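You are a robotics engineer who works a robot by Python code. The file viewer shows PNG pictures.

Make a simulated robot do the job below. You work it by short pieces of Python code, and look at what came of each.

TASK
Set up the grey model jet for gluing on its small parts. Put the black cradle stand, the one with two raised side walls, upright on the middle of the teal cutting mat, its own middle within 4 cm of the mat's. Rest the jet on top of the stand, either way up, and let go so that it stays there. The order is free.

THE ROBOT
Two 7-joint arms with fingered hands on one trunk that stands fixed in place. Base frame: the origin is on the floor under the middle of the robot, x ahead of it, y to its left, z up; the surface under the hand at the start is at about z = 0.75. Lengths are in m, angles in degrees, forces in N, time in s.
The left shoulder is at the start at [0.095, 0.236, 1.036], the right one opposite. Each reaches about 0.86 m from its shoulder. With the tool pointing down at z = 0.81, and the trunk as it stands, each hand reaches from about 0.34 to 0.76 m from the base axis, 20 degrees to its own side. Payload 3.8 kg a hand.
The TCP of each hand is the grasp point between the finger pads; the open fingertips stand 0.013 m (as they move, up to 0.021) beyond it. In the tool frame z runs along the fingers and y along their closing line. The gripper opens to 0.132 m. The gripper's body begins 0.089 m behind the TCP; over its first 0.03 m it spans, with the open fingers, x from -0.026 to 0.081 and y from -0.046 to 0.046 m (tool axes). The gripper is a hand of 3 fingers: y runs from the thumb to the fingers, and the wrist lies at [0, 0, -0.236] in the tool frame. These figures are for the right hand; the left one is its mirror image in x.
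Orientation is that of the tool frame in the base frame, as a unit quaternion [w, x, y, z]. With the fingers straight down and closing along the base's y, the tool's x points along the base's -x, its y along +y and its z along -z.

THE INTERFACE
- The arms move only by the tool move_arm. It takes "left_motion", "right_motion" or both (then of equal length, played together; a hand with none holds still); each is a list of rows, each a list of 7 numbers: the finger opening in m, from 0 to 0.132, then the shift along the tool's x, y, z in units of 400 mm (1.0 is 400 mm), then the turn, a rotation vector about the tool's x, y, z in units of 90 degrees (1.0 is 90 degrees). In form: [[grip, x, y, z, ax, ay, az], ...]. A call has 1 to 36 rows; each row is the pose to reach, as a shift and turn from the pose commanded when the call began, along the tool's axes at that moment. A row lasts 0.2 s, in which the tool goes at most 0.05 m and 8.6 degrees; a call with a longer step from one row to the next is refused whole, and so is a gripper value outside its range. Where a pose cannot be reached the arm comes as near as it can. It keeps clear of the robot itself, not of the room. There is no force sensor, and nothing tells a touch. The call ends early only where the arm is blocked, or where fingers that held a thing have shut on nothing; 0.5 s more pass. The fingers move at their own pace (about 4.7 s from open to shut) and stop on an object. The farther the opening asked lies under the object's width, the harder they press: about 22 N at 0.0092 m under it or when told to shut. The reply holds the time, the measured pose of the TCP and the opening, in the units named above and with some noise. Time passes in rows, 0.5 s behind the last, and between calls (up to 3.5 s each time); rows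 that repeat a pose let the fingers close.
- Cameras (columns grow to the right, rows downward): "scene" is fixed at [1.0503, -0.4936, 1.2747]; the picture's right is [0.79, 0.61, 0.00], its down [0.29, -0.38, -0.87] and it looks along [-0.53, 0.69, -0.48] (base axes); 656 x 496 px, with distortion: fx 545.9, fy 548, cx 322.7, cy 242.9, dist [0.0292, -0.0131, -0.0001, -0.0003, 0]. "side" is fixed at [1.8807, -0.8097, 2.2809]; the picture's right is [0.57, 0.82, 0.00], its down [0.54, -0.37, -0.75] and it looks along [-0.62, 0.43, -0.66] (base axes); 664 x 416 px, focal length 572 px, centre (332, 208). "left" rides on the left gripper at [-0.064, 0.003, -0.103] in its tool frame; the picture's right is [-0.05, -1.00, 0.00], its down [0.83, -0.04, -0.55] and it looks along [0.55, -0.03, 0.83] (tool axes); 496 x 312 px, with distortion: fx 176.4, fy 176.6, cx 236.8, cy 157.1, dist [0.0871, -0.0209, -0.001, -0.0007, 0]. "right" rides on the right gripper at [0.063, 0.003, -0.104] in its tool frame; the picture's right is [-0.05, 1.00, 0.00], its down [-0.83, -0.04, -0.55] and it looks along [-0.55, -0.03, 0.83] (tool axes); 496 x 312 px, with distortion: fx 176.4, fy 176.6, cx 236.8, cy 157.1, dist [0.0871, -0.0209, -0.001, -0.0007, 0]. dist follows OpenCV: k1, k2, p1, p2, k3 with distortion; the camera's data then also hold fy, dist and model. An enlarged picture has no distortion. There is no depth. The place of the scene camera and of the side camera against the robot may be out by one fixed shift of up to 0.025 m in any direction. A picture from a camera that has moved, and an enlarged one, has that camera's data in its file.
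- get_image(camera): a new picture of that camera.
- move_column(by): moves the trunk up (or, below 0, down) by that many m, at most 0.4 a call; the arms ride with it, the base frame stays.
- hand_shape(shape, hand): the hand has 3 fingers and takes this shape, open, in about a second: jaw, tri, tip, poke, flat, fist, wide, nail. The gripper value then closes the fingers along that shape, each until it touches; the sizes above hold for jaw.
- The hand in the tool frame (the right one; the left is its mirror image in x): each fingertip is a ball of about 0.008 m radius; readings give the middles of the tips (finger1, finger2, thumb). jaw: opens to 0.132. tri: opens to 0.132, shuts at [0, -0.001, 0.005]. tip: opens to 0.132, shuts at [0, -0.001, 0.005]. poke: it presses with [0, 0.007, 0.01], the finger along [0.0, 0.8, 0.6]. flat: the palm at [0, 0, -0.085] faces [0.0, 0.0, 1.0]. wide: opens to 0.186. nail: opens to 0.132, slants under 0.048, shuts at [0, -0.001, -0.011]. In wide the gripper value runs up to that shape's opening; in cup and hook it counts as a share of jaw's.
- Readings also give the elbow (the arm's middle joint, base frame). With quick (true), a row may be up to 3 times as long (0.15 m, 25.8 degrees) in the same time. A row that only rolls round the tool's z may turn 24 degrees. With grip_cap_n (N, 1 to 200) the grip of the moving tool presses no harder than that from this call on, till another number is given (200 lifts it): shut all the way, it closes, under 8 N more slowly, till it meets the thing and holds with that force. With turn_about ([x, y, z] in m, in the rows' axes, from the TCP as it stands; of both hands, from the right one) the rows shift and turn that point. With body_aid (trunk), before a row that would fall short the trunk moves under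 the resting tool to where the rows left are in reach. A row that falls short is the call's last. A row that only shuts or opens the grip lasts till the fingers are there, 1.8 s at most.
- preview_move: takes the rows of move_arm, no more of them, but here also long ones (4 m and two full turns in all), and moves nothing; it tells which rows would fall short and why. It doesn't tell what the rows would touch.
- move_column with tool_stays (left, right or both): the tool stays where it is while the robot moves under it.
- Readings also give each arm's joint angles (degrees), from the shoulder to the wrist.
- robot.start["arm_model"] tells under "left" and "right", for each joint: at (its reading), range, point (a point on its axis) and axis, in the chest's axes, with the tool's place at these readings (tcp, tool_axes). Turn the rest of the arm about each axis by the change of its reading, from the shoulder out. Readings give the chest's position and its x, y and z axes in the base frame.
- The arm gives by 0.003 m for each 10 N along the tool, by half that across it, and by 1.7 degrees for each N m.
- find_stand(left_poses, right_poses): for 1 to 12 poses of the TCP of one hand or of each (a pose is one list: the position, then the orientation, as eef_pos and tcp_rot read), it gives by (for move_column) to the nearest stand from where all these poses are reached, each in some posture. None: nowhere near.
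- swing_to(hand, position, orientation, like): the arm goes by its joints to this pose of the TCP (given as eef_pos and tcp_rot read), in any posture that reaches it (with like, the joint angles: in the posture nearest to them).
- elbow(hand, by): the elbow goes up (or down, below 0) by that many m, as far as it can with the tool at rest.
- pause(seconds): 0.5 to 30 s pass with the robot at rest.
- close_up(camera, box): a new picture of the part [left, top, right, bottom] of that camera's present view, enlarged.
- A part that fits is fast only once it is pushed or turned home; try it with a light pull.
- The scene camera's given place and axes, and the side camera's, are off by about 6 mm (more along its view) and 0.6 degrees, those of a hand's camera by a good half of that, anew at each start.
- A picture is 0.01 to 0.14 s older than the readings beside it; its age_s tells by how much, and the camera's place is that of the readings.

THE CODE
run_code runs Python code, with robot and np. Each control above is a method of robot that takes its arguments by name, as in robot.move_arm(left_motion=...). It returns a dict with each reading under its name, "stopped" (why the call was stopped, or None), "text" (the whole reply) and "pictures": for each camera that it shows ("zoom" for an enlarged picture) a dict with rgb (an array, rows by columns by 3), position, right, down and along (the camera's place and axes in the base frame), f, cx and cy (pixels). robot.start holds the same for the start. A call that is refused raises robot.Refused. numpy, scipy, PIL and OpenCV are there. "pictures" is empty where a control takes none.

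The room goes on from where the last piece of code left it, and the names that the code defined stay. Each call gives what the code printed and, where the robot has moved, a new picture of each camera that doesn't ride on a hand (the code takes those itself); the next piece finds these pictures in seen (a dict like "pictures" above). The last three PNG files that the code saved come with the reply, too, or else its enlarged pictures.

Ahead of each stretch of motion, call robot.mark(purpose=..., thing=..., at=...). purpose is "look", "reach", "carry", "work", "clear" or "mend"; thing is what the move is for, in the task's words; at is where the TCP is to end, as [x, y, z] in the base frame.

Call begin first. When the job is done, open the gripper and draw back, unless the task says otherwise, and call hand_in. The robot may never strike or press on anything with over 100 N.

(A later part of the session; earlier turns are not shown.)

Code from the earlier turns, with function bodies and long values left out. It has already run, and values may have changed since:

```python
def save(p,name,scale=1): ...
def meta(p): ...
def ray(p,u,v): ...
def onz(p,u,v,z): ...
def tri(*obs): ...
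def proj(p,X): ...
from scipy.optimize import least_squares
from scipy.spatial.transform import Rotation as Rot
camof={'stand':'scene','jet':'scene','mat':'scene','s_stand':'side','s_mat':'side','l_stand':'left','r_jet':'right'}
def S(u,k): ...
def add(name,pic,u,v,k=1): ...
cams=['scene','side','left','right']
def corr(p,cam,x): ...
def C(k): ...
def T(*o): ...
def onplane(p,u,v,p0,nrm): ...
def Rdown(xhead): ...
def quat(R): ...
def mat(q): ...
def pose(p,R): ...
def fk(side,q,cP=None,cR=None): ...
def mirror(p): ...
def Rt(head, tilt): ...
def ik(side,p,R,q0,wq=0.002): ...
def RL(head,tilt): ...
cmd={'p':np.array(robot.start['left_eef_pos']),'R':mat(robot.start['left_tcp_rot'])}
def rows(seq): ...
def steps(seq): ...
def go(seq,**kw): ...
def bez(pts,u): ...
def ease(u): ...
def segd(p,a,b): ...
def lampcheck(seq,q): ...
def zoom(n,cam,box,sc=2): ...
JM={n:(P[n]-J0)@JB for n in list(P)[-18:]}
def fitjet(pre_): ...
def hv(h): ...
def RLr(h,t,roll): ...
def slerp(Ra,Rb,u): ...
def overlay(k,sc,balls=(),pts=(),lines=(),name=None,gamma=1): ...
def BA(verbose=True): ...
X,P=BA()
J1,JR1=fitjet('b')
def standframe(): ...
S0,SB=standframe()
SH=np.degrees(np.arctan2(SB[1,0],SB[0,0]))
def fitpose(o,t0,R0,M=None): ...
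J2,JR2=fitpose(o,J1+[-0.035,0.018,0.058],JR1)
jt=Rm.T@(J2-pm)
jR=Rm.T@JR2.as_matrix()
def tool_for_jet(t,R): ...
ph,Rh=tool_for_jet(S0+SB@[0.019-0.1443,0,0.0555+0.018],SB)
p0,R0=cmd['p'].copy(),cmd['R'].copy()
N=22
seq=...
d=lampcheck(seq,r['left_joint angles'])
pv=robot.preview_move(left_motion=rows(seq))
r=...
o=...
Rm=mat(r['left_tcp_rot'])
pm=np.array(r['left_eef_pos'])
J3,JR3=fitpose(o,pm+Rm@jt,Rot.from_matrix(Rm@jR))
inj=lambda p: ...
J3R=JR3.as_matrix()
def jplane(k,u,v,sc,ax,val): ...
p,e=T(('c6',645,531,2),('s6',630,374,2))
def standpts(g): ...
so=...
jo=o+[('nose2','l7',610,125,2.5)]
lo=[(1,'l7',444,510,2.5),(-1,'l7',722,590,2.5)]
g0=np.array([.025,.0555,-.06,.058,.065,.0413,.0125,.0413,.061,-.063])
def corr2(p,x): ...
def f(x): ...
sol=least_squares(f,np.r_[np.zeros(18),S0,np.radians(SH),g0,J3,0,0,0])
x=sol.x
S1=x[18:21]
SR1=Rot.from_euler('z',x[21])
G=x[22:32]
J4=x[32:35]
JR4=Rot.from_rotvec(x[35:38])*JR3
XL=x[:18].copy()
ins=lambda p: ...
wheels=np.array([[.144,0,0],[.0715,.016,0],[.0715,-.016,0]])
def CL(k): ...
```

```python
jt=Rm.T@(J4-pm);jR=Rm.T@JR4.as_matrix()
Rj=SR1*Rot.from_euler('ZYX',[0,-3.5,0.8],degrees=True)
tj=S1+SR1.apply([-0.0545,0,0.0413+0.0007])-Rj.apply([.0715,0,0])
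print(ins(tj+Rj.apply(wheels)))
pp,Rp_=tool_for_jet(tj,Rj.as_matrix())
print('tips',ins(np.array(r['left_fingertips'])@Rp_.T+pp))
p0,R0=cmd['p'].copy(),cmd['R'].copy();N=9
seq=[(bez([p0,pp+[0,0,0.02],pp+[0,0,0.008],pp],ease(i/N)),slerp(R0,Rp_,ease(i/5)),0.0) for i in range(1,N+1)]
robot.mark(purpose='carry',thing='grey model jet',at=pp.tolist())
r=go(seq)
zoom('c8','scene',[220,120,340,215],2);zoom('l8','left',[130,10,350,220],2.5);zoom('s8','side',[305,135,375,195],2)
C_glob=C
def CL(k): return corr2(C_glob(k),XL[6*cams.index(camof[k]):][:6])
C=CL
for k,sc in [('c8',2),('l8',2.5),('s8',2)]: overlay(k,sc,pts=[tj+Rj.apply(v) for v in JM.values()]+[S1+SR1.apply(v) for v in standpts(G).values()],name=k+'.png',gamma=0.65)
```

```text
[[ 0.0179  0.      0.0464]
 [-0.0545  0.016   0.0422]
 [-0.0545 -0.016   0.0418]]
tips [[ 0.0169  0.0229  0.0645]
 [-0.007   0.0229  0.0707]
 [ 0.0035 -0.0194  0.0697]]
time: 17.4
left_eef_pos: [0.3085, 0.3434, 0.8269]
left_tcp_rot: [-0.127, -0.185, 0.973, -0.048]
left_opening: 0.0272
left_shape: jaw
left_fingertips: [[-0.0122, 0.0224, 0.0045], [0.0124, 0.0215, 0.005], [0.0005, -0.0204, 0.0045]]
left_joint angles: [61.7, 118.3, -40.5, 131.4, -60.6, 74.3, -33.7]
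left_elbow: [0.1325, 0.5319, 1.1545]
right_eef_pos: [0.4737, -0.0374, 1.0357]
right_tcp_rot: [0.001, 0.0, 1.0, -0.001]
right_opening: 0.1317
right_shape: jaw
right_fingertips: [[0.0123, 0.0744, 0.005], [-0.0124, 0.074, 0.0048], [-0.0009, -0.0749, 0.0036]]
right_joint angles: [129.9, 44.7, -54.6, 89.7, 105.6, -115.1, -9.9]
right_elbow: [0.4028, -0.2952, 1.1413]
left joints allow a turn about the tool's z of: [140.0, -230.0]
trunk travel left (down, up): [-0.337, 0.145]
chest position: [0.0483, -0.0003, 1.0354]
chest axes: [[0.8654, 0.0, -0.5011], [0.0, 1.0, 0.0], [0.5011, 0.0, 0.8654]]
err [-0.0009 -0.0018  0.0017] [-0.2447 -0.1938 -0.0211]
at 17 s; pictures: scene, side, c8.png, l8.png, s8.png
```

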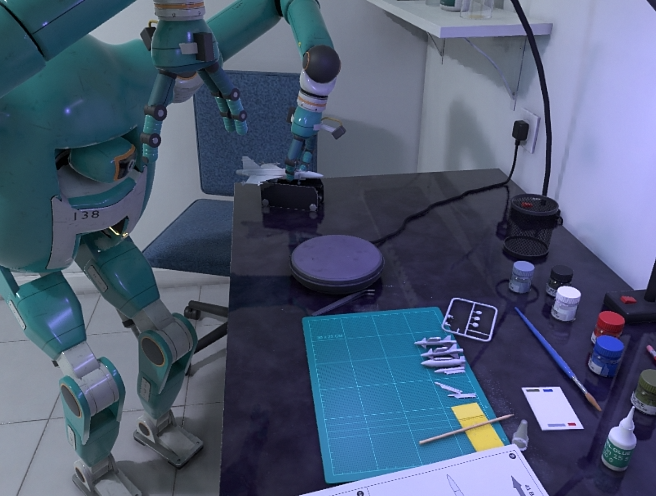

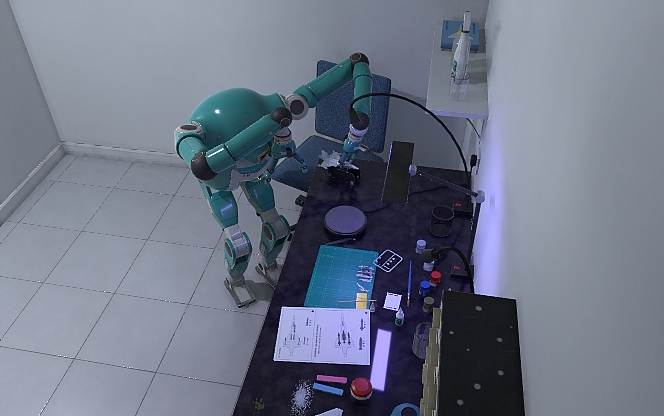

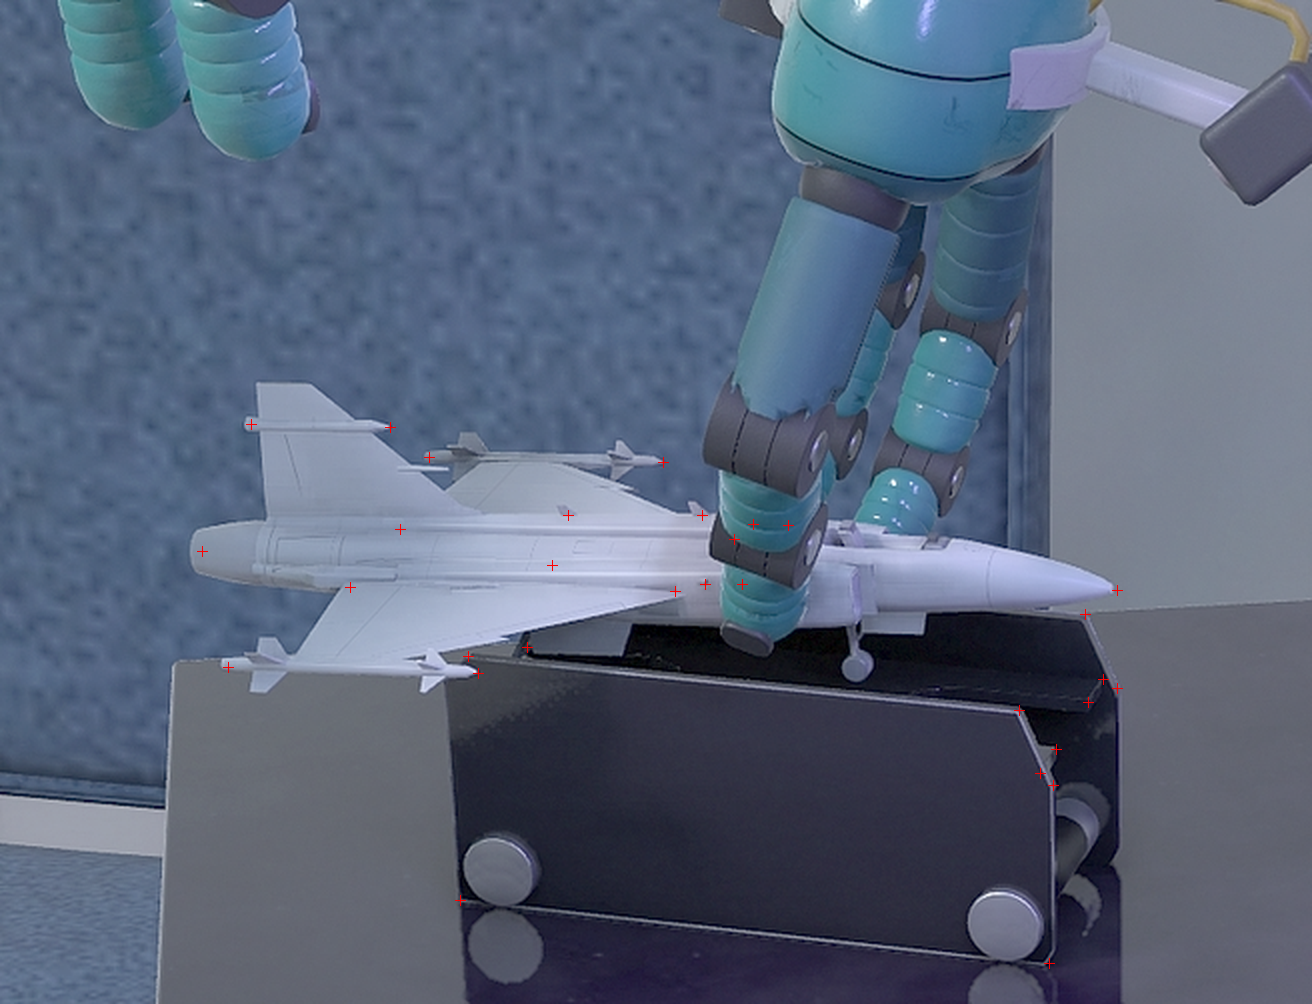

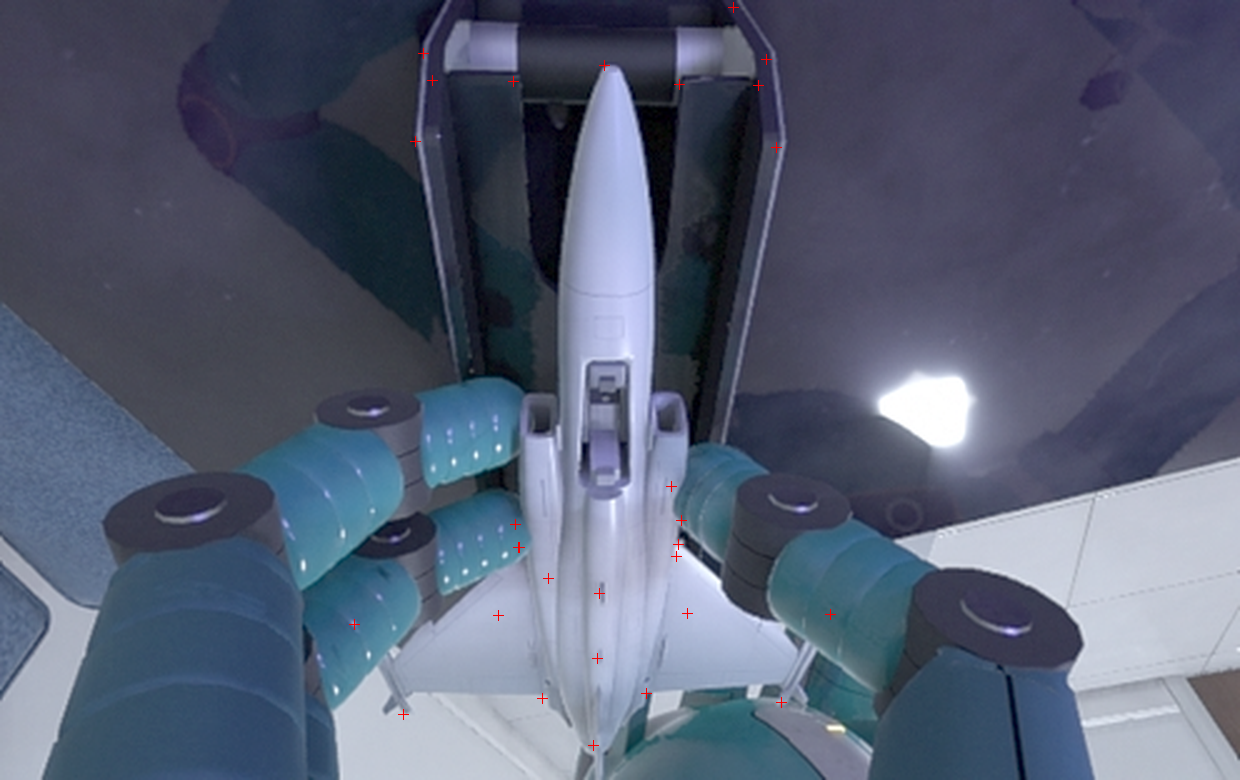

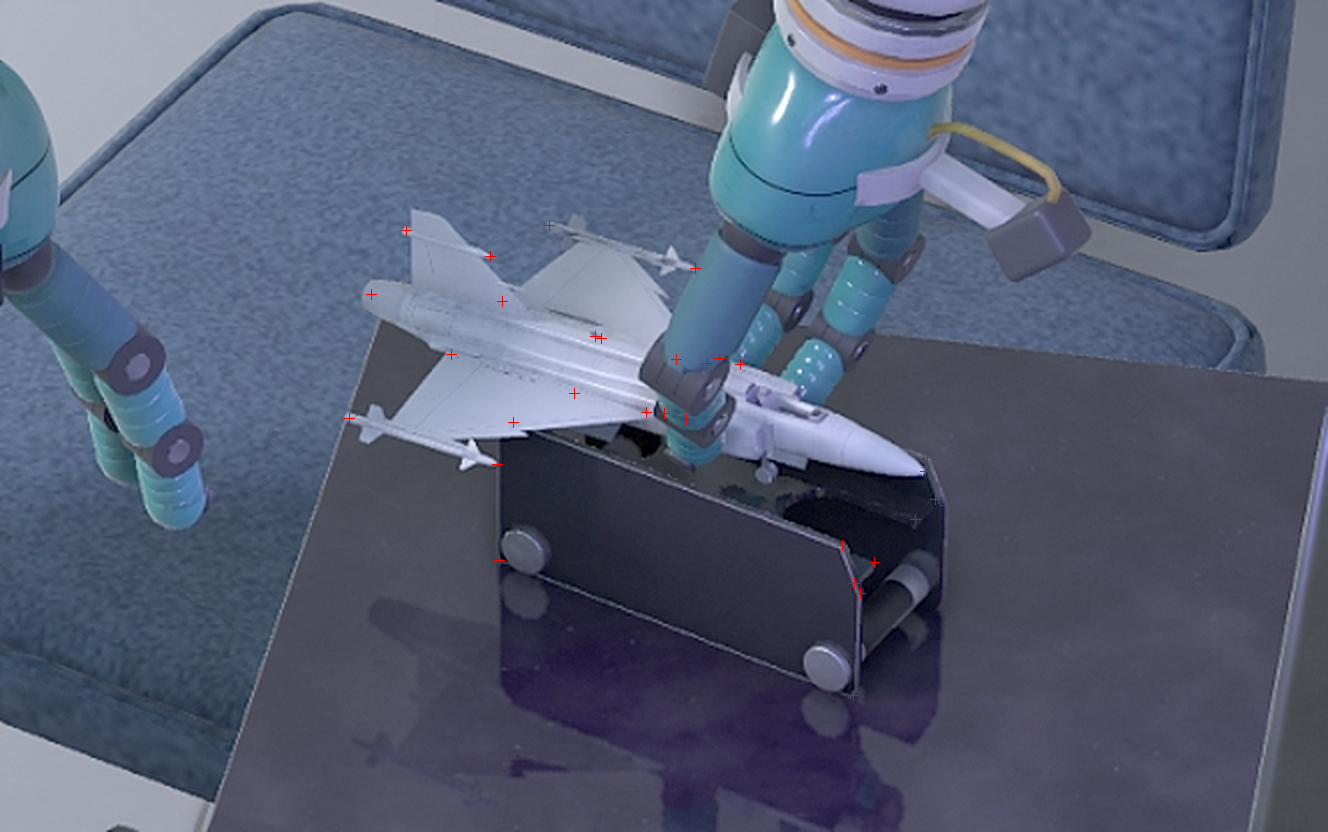

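```python
robot.mark(purpose='clear',thing='grey model jet',at=pp.tolist())
r=go([(pp,Rp_,0.030),(pp,Rp_,0.036),(pp,Rp_,0.074)])
zoom('c9','scene',[220,120,340,215],2);zoom('l9','left',[130,10,350,220],2.5);zoom('s9','side',[305,135,375,195],2)
Rl=SR1;tl=S1+SR1.apply([-0.0545-0.0715,0,0.0413])
for k,sc in [('c9',2),('l9',2.5),('s9',2)]: overlay(k,sc,pts=[tl+Rl.apply(v) for v in JM.values()]+[S1+SR1.apply(v) for v in standpts(G).values()],name=k+'.png',gamma=0.65)
```

```text
time: 19.2
left_eef_pos: [0.3084, 0.3433, 0.8273]
left_tcp_rot: [-0.127, -0.185, 0.973, -0.048]
left_opening: 0.0736
left_shape: jaw
left_fingertips: [[-0.0113, 0.044, 0.0054], [0.0115, 0.045, 0.0057], [0.0002, -0.0465, 0.0046]]
left_joint angles: [61.7, 118.3, -40.4, 131.4, -60.6, 74.4, -33.8]
left_elbow: [0.1325, 0.5319, 1.1545]
right_eef_pos: [0.4736, -0.0375, 1.0358]
right_tcp_rot: [0.001, 0.0, 1.0, -0.001]
right_opening: 0.1317
right_shape: jaw
right_fingertips: [[0.0123, 0.0744, 0.005], [-0.0124, 0.074, 0.0048], [-0.0009, -0.0749, 0.0036]]
right_joint angles: [129.9, 44.7, -54.6, 89.7, 105.6, -115.1, -9.9]
right_elbow: [0.4028, -0.2952, 1.1413]
left joints allow a turn about the tool's z of: [140.0, -230.0]
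trunk travel left (down, up): [-0.337, 0.145]
chest position: [0.0482, -0.0003, 1.0354]
chest axes: [[0.8654, 0.0, -0.5011], [0.0, 1.0, 0.0], [0.5011, 0.0, 0.8654]]
err [-0.001  -0.0019  0.0021] [-0.2447 -0.1938 -0.0211]
at 19 s; pictures: scene, side, c9.png, l9.png, s9.png
```

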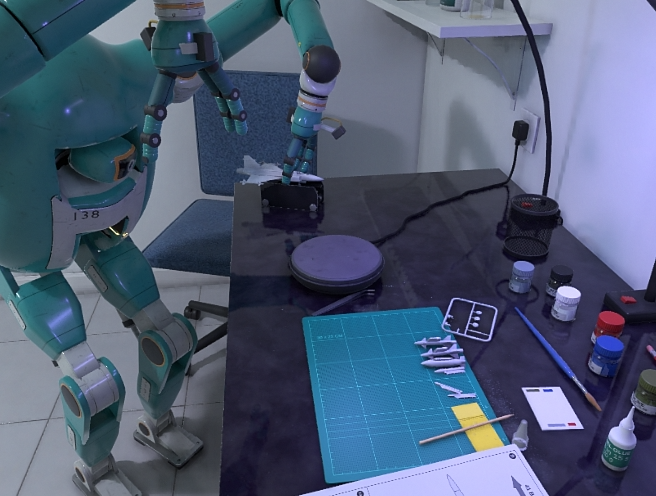

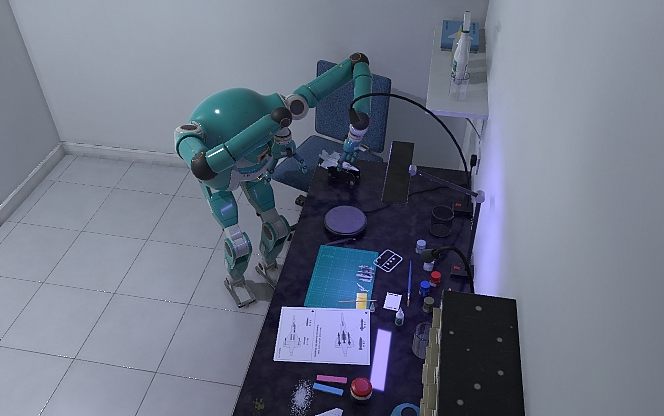

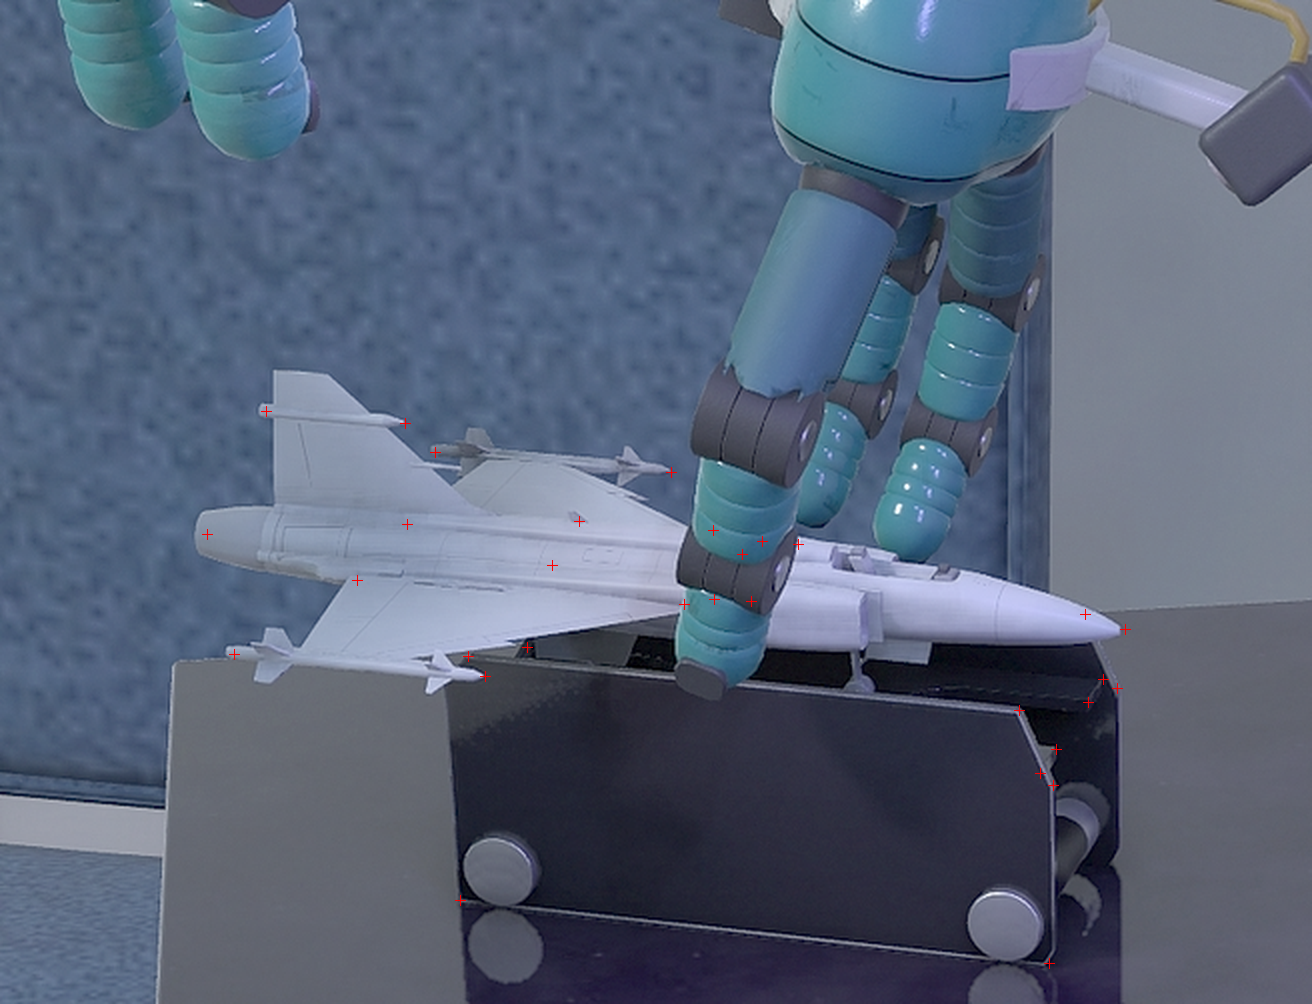

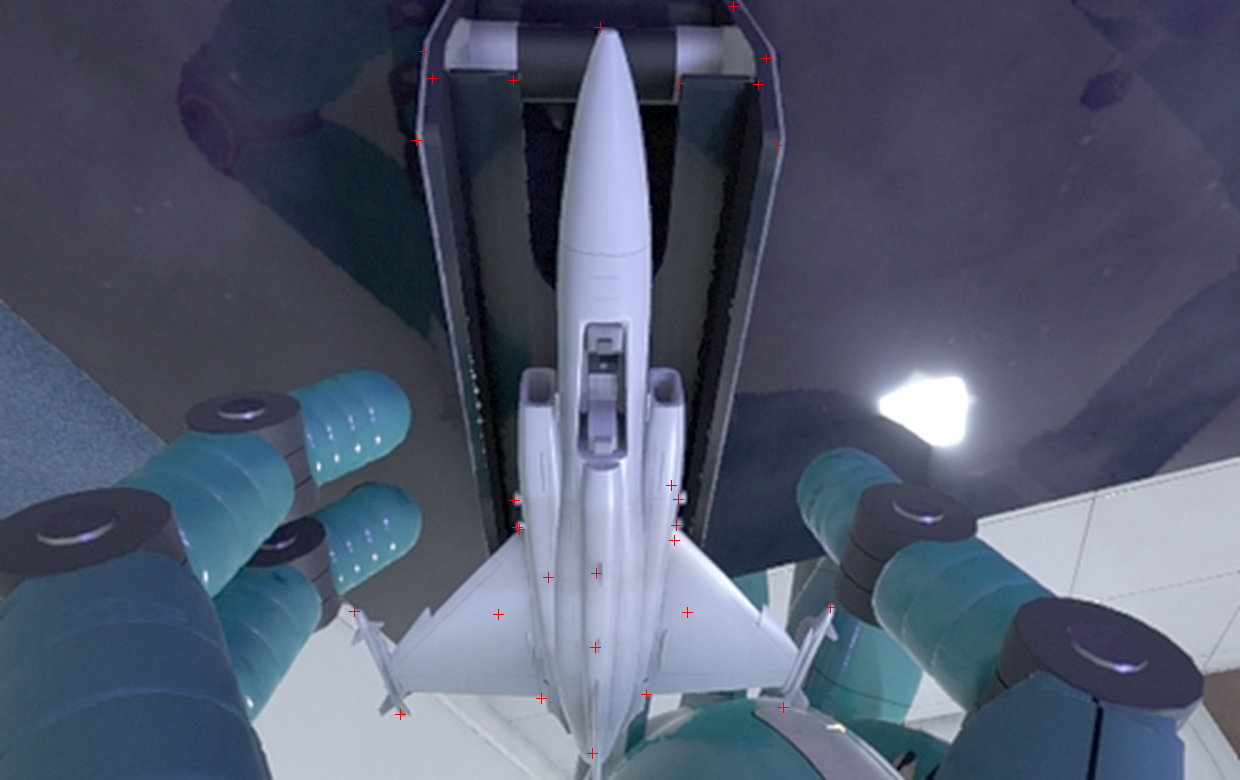

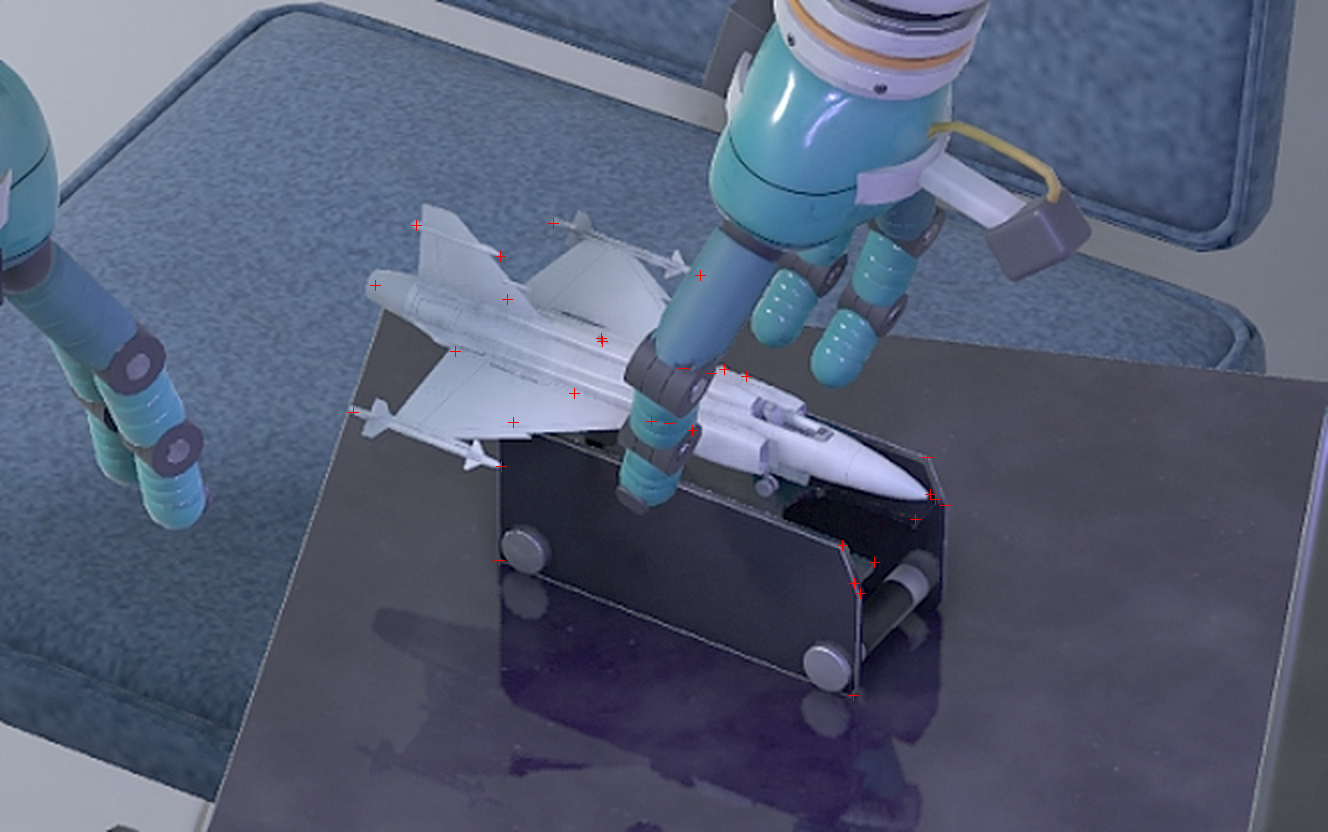

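```python
SH=23.5;TS=35
Rs=RL(SH,TS);off=np.array([-0.002,0.0008,0.038]);gs=S1+SR1.apply(off)
MC=(P['mat FR']+P['mat NL'])/2;print(MC);MH=134.8
RM=Rot.from_euler('z',MH,degrees=True)
gm=MC+[-0.003,0.001,0]+RM.apply(off);Rmm=RL(MH,TS)
p0,R0=cmd['p'].copy(),cmd['R'].copy();N=8
seq=[(p0+(gs-p0)*ease(i/N),slerp(R0,Rs,ease(i/N)),0.074) for i in range(1,N+1)]
def carry(a,b,N=36,g=0.0):
    return [(bez([a,a+[0,0,0.06],a+[0.04,-0.02,0.085],b+[-0.14,0.10,0.075],b+[-0.01,0.007,0.05],b],ease(i/N)),RL(SH+(MH-SH)*ease((i-3)/(N-7)),TS),g) for i in range(1,N+1)]
pv=robot.preview_move(left_motion=rows(seq+carry(gs,gm,26,0.074)));print(pv['text'])
if 'every row' in pv['text']:
    robot.mark(purpose='reach',thing='black cradle stand',at=gs.tolist())
    r=go(seq)
    Rm=mat(r['left_tcp_rot']);pm=np.array(r['left_eef_pos']);print('tips',ins(np.array(r['left_fingertips'])@Rm.T+pm))
    zoom('c10','scene',[225,120,365,225],2);zoom('l10','left',[130,10,350,220],2.5)
    for k,sc in [('c10',2),('l10',2.5)]: overlay(k,sc,pts=[tl+Rl.apply(v) for v in JM.values()]+[S1+SR1.apply(v) for v in standpts(G).values()],name=k+'.png',gamma=0.65)
```

```text
[ 0.7779 -0.0002  0.7527]
every row is in reach
left fingertips at the last pose, as now bent (base frame): [[0.74, -0.027, 0.78], [0.753, -0.042, 0.794], [0.81, 0.03, 0.788]]
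time: 21.2
left_eef_pos: [0.3033, 0.3431, 0.7908]
left_tcp_rot: [-0.296, -0.193, 0.934, -0.061]
left_opening: 0.0737
left_shape: jaw
left_fingertips: [[-0.0113, 0.044, 0.0054], [0.0115, 0.045, 0.0057], [0.0002, -0.0465, 0.0046]]
left_joint angles: [59.9, 100.2, -42.2, 116.3, -58.2, 92.2, -33.4]
left_elbow: [0.1814, 0.5482, 1.0694]
right_eef_pos: [0.4738, -0.0375, 1.0358]
right_tcp_rot: [0.001, 0.0, 1.0, -0.001]
right_opening: 0.1317
right_shape: jaw
right_fingertips: [[0.0123, 0.0744, 0.005], [-0.0124, 0.074, 0.0048], [-0.0009, -0.0749, 0.0036]]
right_joint angles: [129.9, 44.7, -54.6, 89.7, 105.6, -115.1, -9.9]
right_elbow: [0.3989, -0.2978, 1.1392]
left joints allow a turn about the tool's z of: [140.0, -200.0]
trunk travel left (down, up): [-0.337, 0.145]
chest position: [0.0483, -0.0003, 1.0354]
chest axes: [[0.8654, 0.0, -0.5011], [0.0, 1.0, 0.0], [0.5011, 0.0, 0.8654]]
err [0.0008 0.0012 0.0007] [-0.0494  0.1583 -0.1552]
tips [[ 0.0055  0.0456  0.0277]
 [-0.0133  0.0466  0.0406]
 [-0.0037 -0.0449  0.035 ]]
at 21 s; pictures: scene, side, c10.png, l10.png
```

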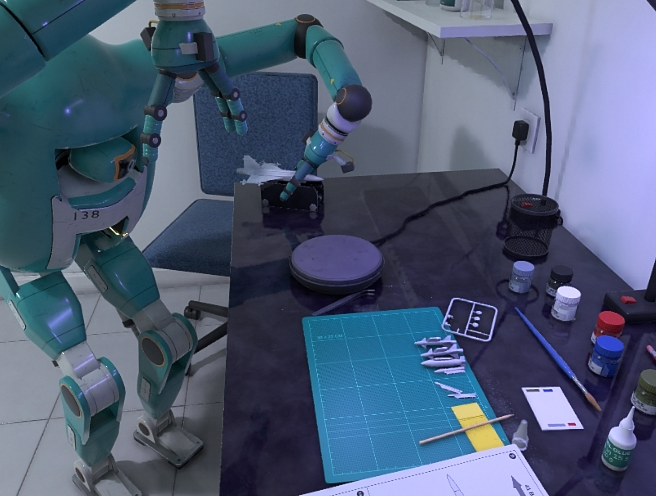

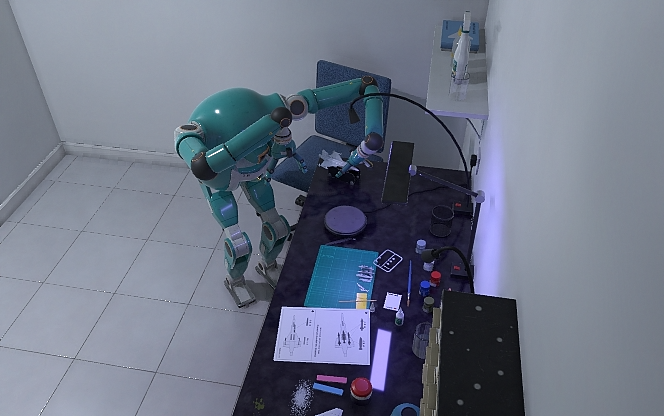

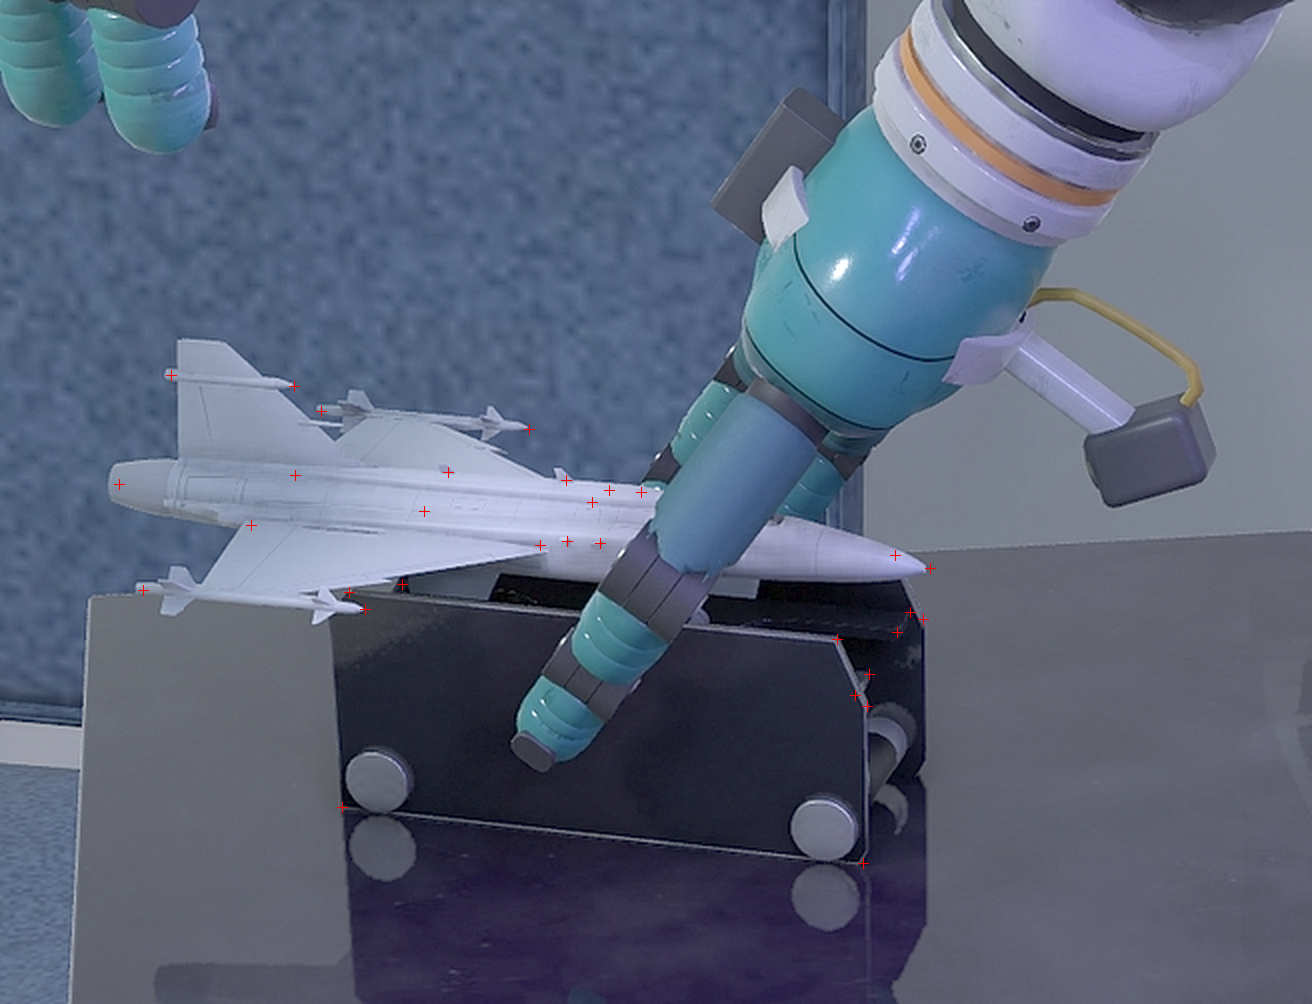

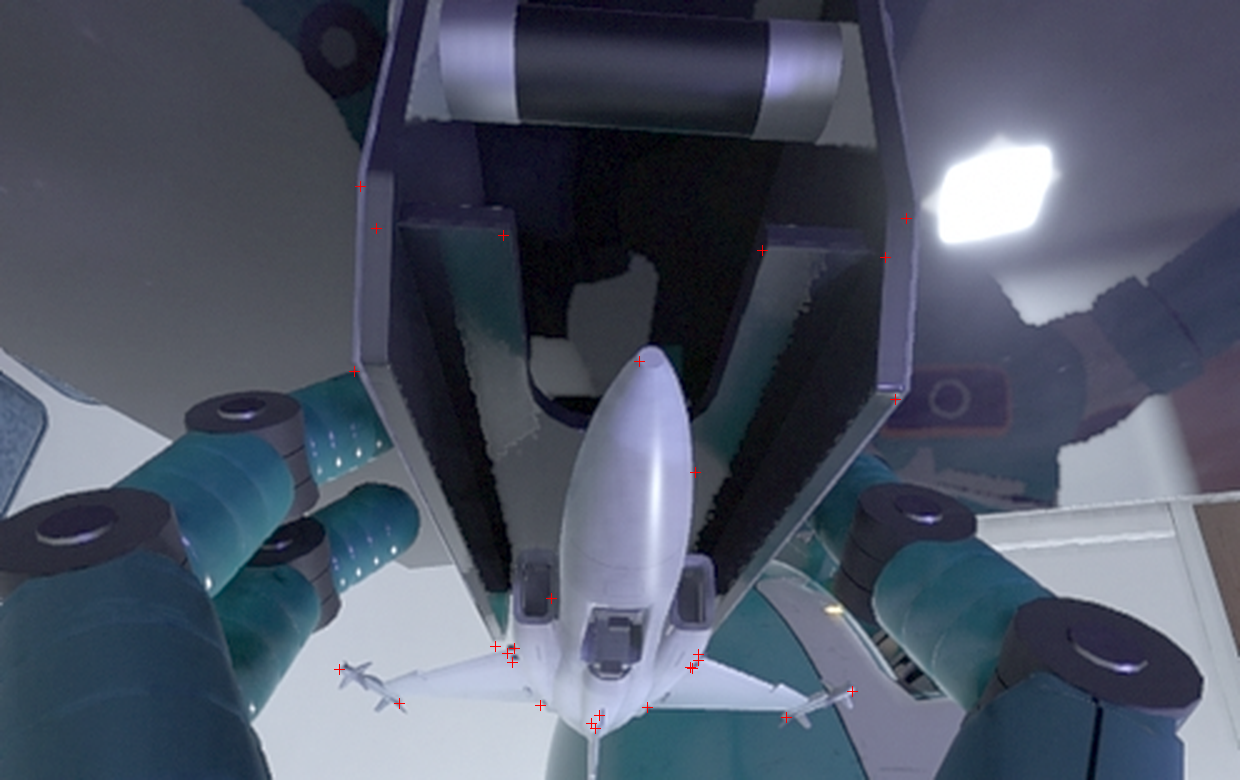

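```python
r=go([(gs,Rs,0.062),(gs,Rs,0.057),(gs,Rs,0.052),(gs,Rs,0.0)],grip_cap_n=20)
Rm=mat(r['left_tcp_rot']);pm=np.array(r['left_eef_pos']);print('tips',ins(np.array(r['left_fingertips'])@Rm.T+pm))
zoom('c11','scene',[225,120,365,225],2);zoom('l11','left',[130,10,350,220],2.5)
for k,sc in [('c11',2),('l11',2.5)]: overlay(k,sc,pts=[tl+Rl.apply(v) for v in JM.values()]+[S1+SR1.apply(v) for v in standpts(G).values()],name=k+'.png',gamma=0.65)
```

```text
time: 23.0
left_eef_pos: [0.3032, 0.3432, 0.7907]
left_tcp_rot: [-0.296, -0.193, 0.934, -0.061]
left_opening: 0.049
left_shape: jaw
left_fingertips: [[-0.0117, 0.0324, 0.0052], [0.0124, 0.032, 0.0053], [-0.0003, -0.0314, 0.003]]
left_joint angles: [59.9, 100.3, -42.2, 116.4, -58.3, 92.2, -33.3]
left_elbow: [0.1814, 0.5482, 1.0694]
right_eef_pos: [0.4736, -0.0374, 1.0358]
right_tcp_rot: [0.001, 0.0, 1.0, -0.001]
right_opening: 0.1317
right_shape: jaw
right_fingertips: [[0.0123, 0.0744, 0.005], [-0.0124, 0.074, 0.0048], [-0.0009, -0.0749, 0.0036]]
right_joint angles: [129.9, 44.7, -54.6, 89.7, 105.6, -115.2, -9.9]
right_elbow: [0.4009, -0.2933, 1.1372]
left joints allow a turn about the tool's z of: [140.0, -200.0]
trunk travel left (down, up): [-0.337, 0.145]
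chest position: [0.0482, -0.0003, 1.0354]
chest axes: [[0.8654, 0.0, -0.5011], [0.0, 1.0, 0.0], [0.5011, 0.0, 0.8654]]
err [0.0007 0.0013 0.0006] [-0.0494  0.1583 -0.1552]
tips [[ 0.0059  0.0341  0.0276]
 [-0.0139  0.0337  0.0414]
 [-0.0024 -0.0297  0.0359]]
at 23 s; pictures: scene, side, c11.png, l11.png
```

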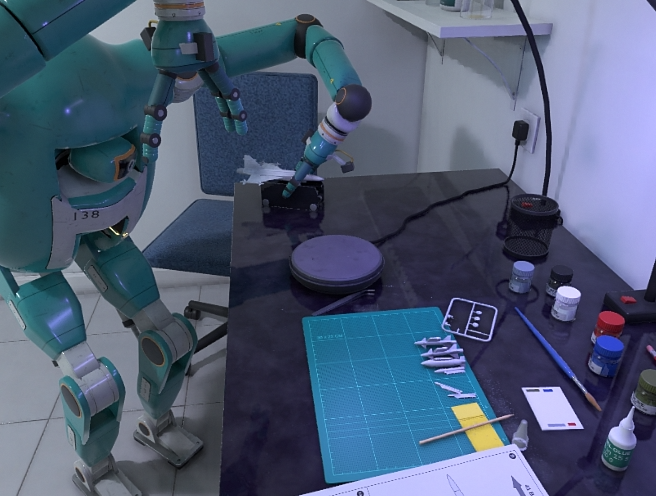

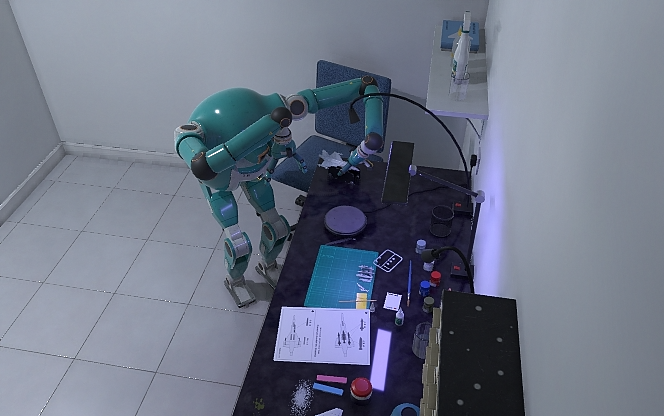

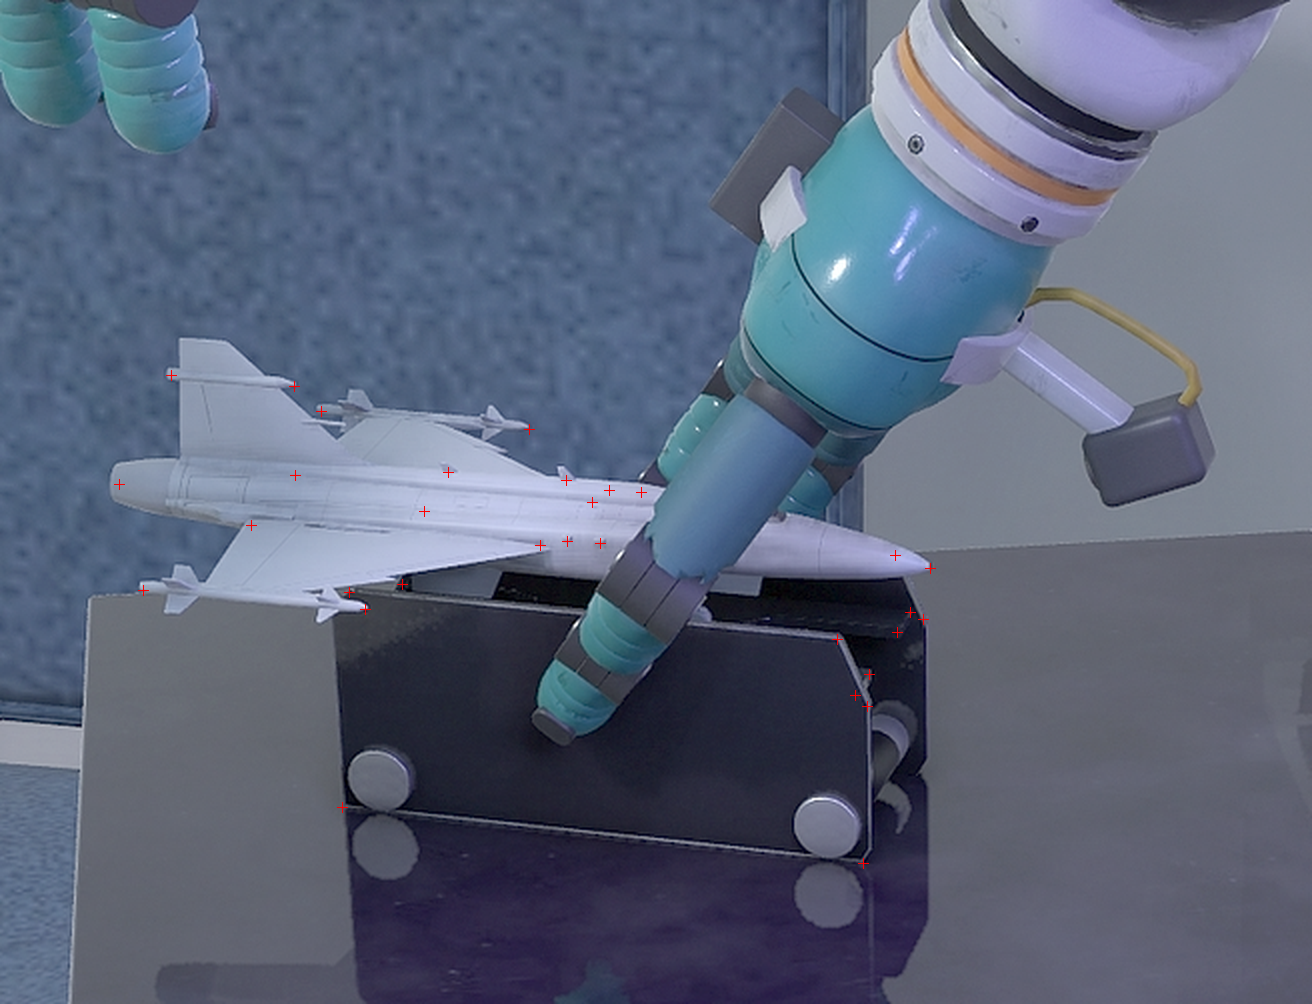

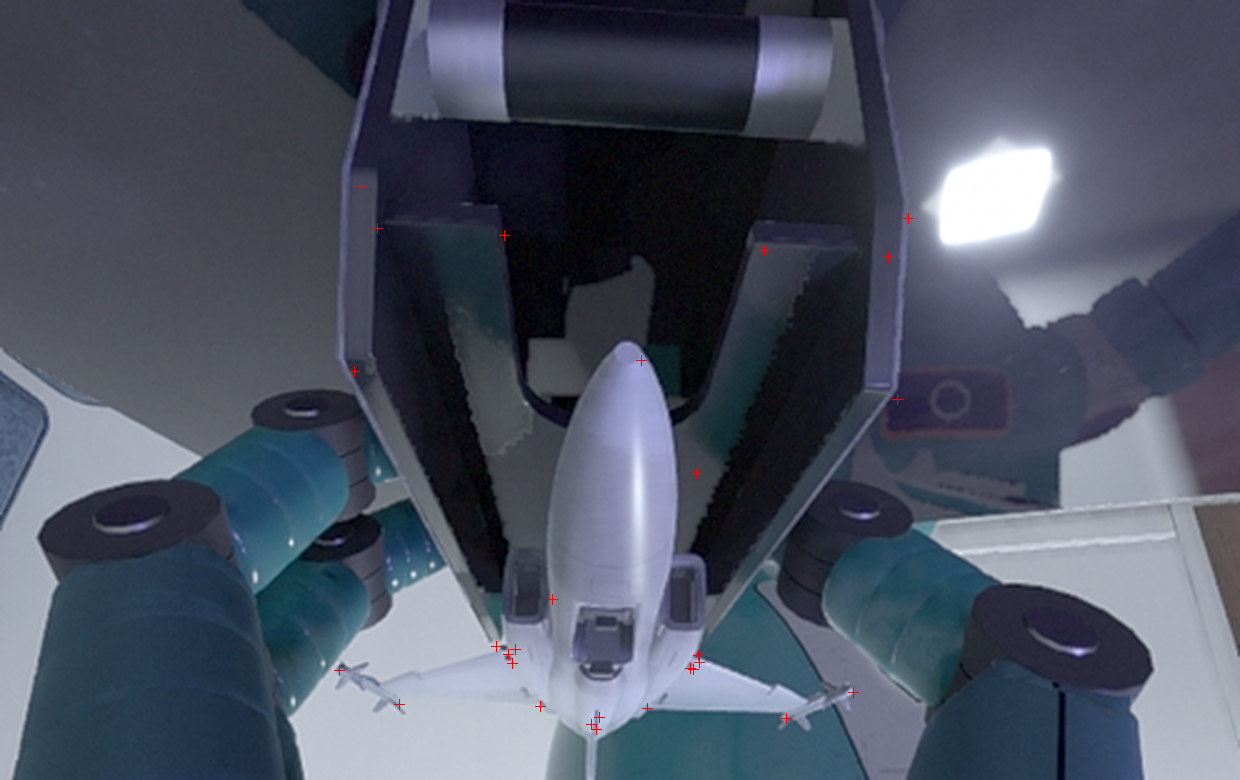

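```python
robot.mark(purpose='carry',thing='black cradle stand with the jet on it',at=gm.tolist())
N=7;up=gs+[0.006,-0.004,0.04]
r=go([(bez([gs,gs+[0,0,0.02],up],ease(i/N)),Rs,0.0) for i in range(1,N+1)])
zoom('c12','scene',[225,110,365,215],2);zoom('l12','left',[130,10,350,220],2.5)
dd=np.array(r['left_eef_pos'])-pm
for k,sc in [('c12',2),('l12',2.5)]: overlay(k,sc,pts=[dd+tl+Rl.apply(v) for v in JM.values()]+[dd+S1+SR1.apply(v) for v in standpts(G).values()],name=k+'.png',gamma=0.65)
```

```text
time: 24.9
left_eef_pos: [0.3079, 0.3384, 0.8301]
left_tcp_rot: [-0.296, -0.192, 0.934, -0.061]
left_opening: 0.0489
left_shape: jaw
left_fingertips: [[-0.0117, 0.0324, 0.0052], [0.0119, 0.0327, 0.0045], [0.0, -0.0323, 0.004]]
left_joint angles: [66.6, 101.9, -42.8, 116.5, -53.9, 96.3, -31.2]
left_elbow: [0.1864, 0.5445, 1.0815]
right_eef_pos: [0.4737, -0.0374, 1.0357]
right_tcp_rot: [0.001, 0.0, 1.0, -0.001]
right_opening: 0.1317
right_shape: jaw
right_fingertips: [[0.0123, 0.0744, 0.005], [-0.0124, 0.074, 0.0048], [-0.0009, -0.0749, 0.0036]]
right_joint angles: [129.8, 44.7, -54.6, 89.7, 105.6, -115.1, -9.9]
right_elbow: [0.4009, -0.2933, 1.1372]
left joints allow a turn about the tool's z of: [140.0, -200.0]
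trunk travel left (down, up): [-0.337, 0.145]
chest position: [0.0491, 0.0009, 1.0358]
chest axes: [[0.8655, 0.0, -0.501], [0.0, 1.0, -0.0001], [0.501, 0.0001, 0.8655]]
err [-0.0006  0.0005 -0.    ] [-0.0831  0.1513 -0.2622]
at 25 s; pictures: scene, side, c12.png, l12.png
```

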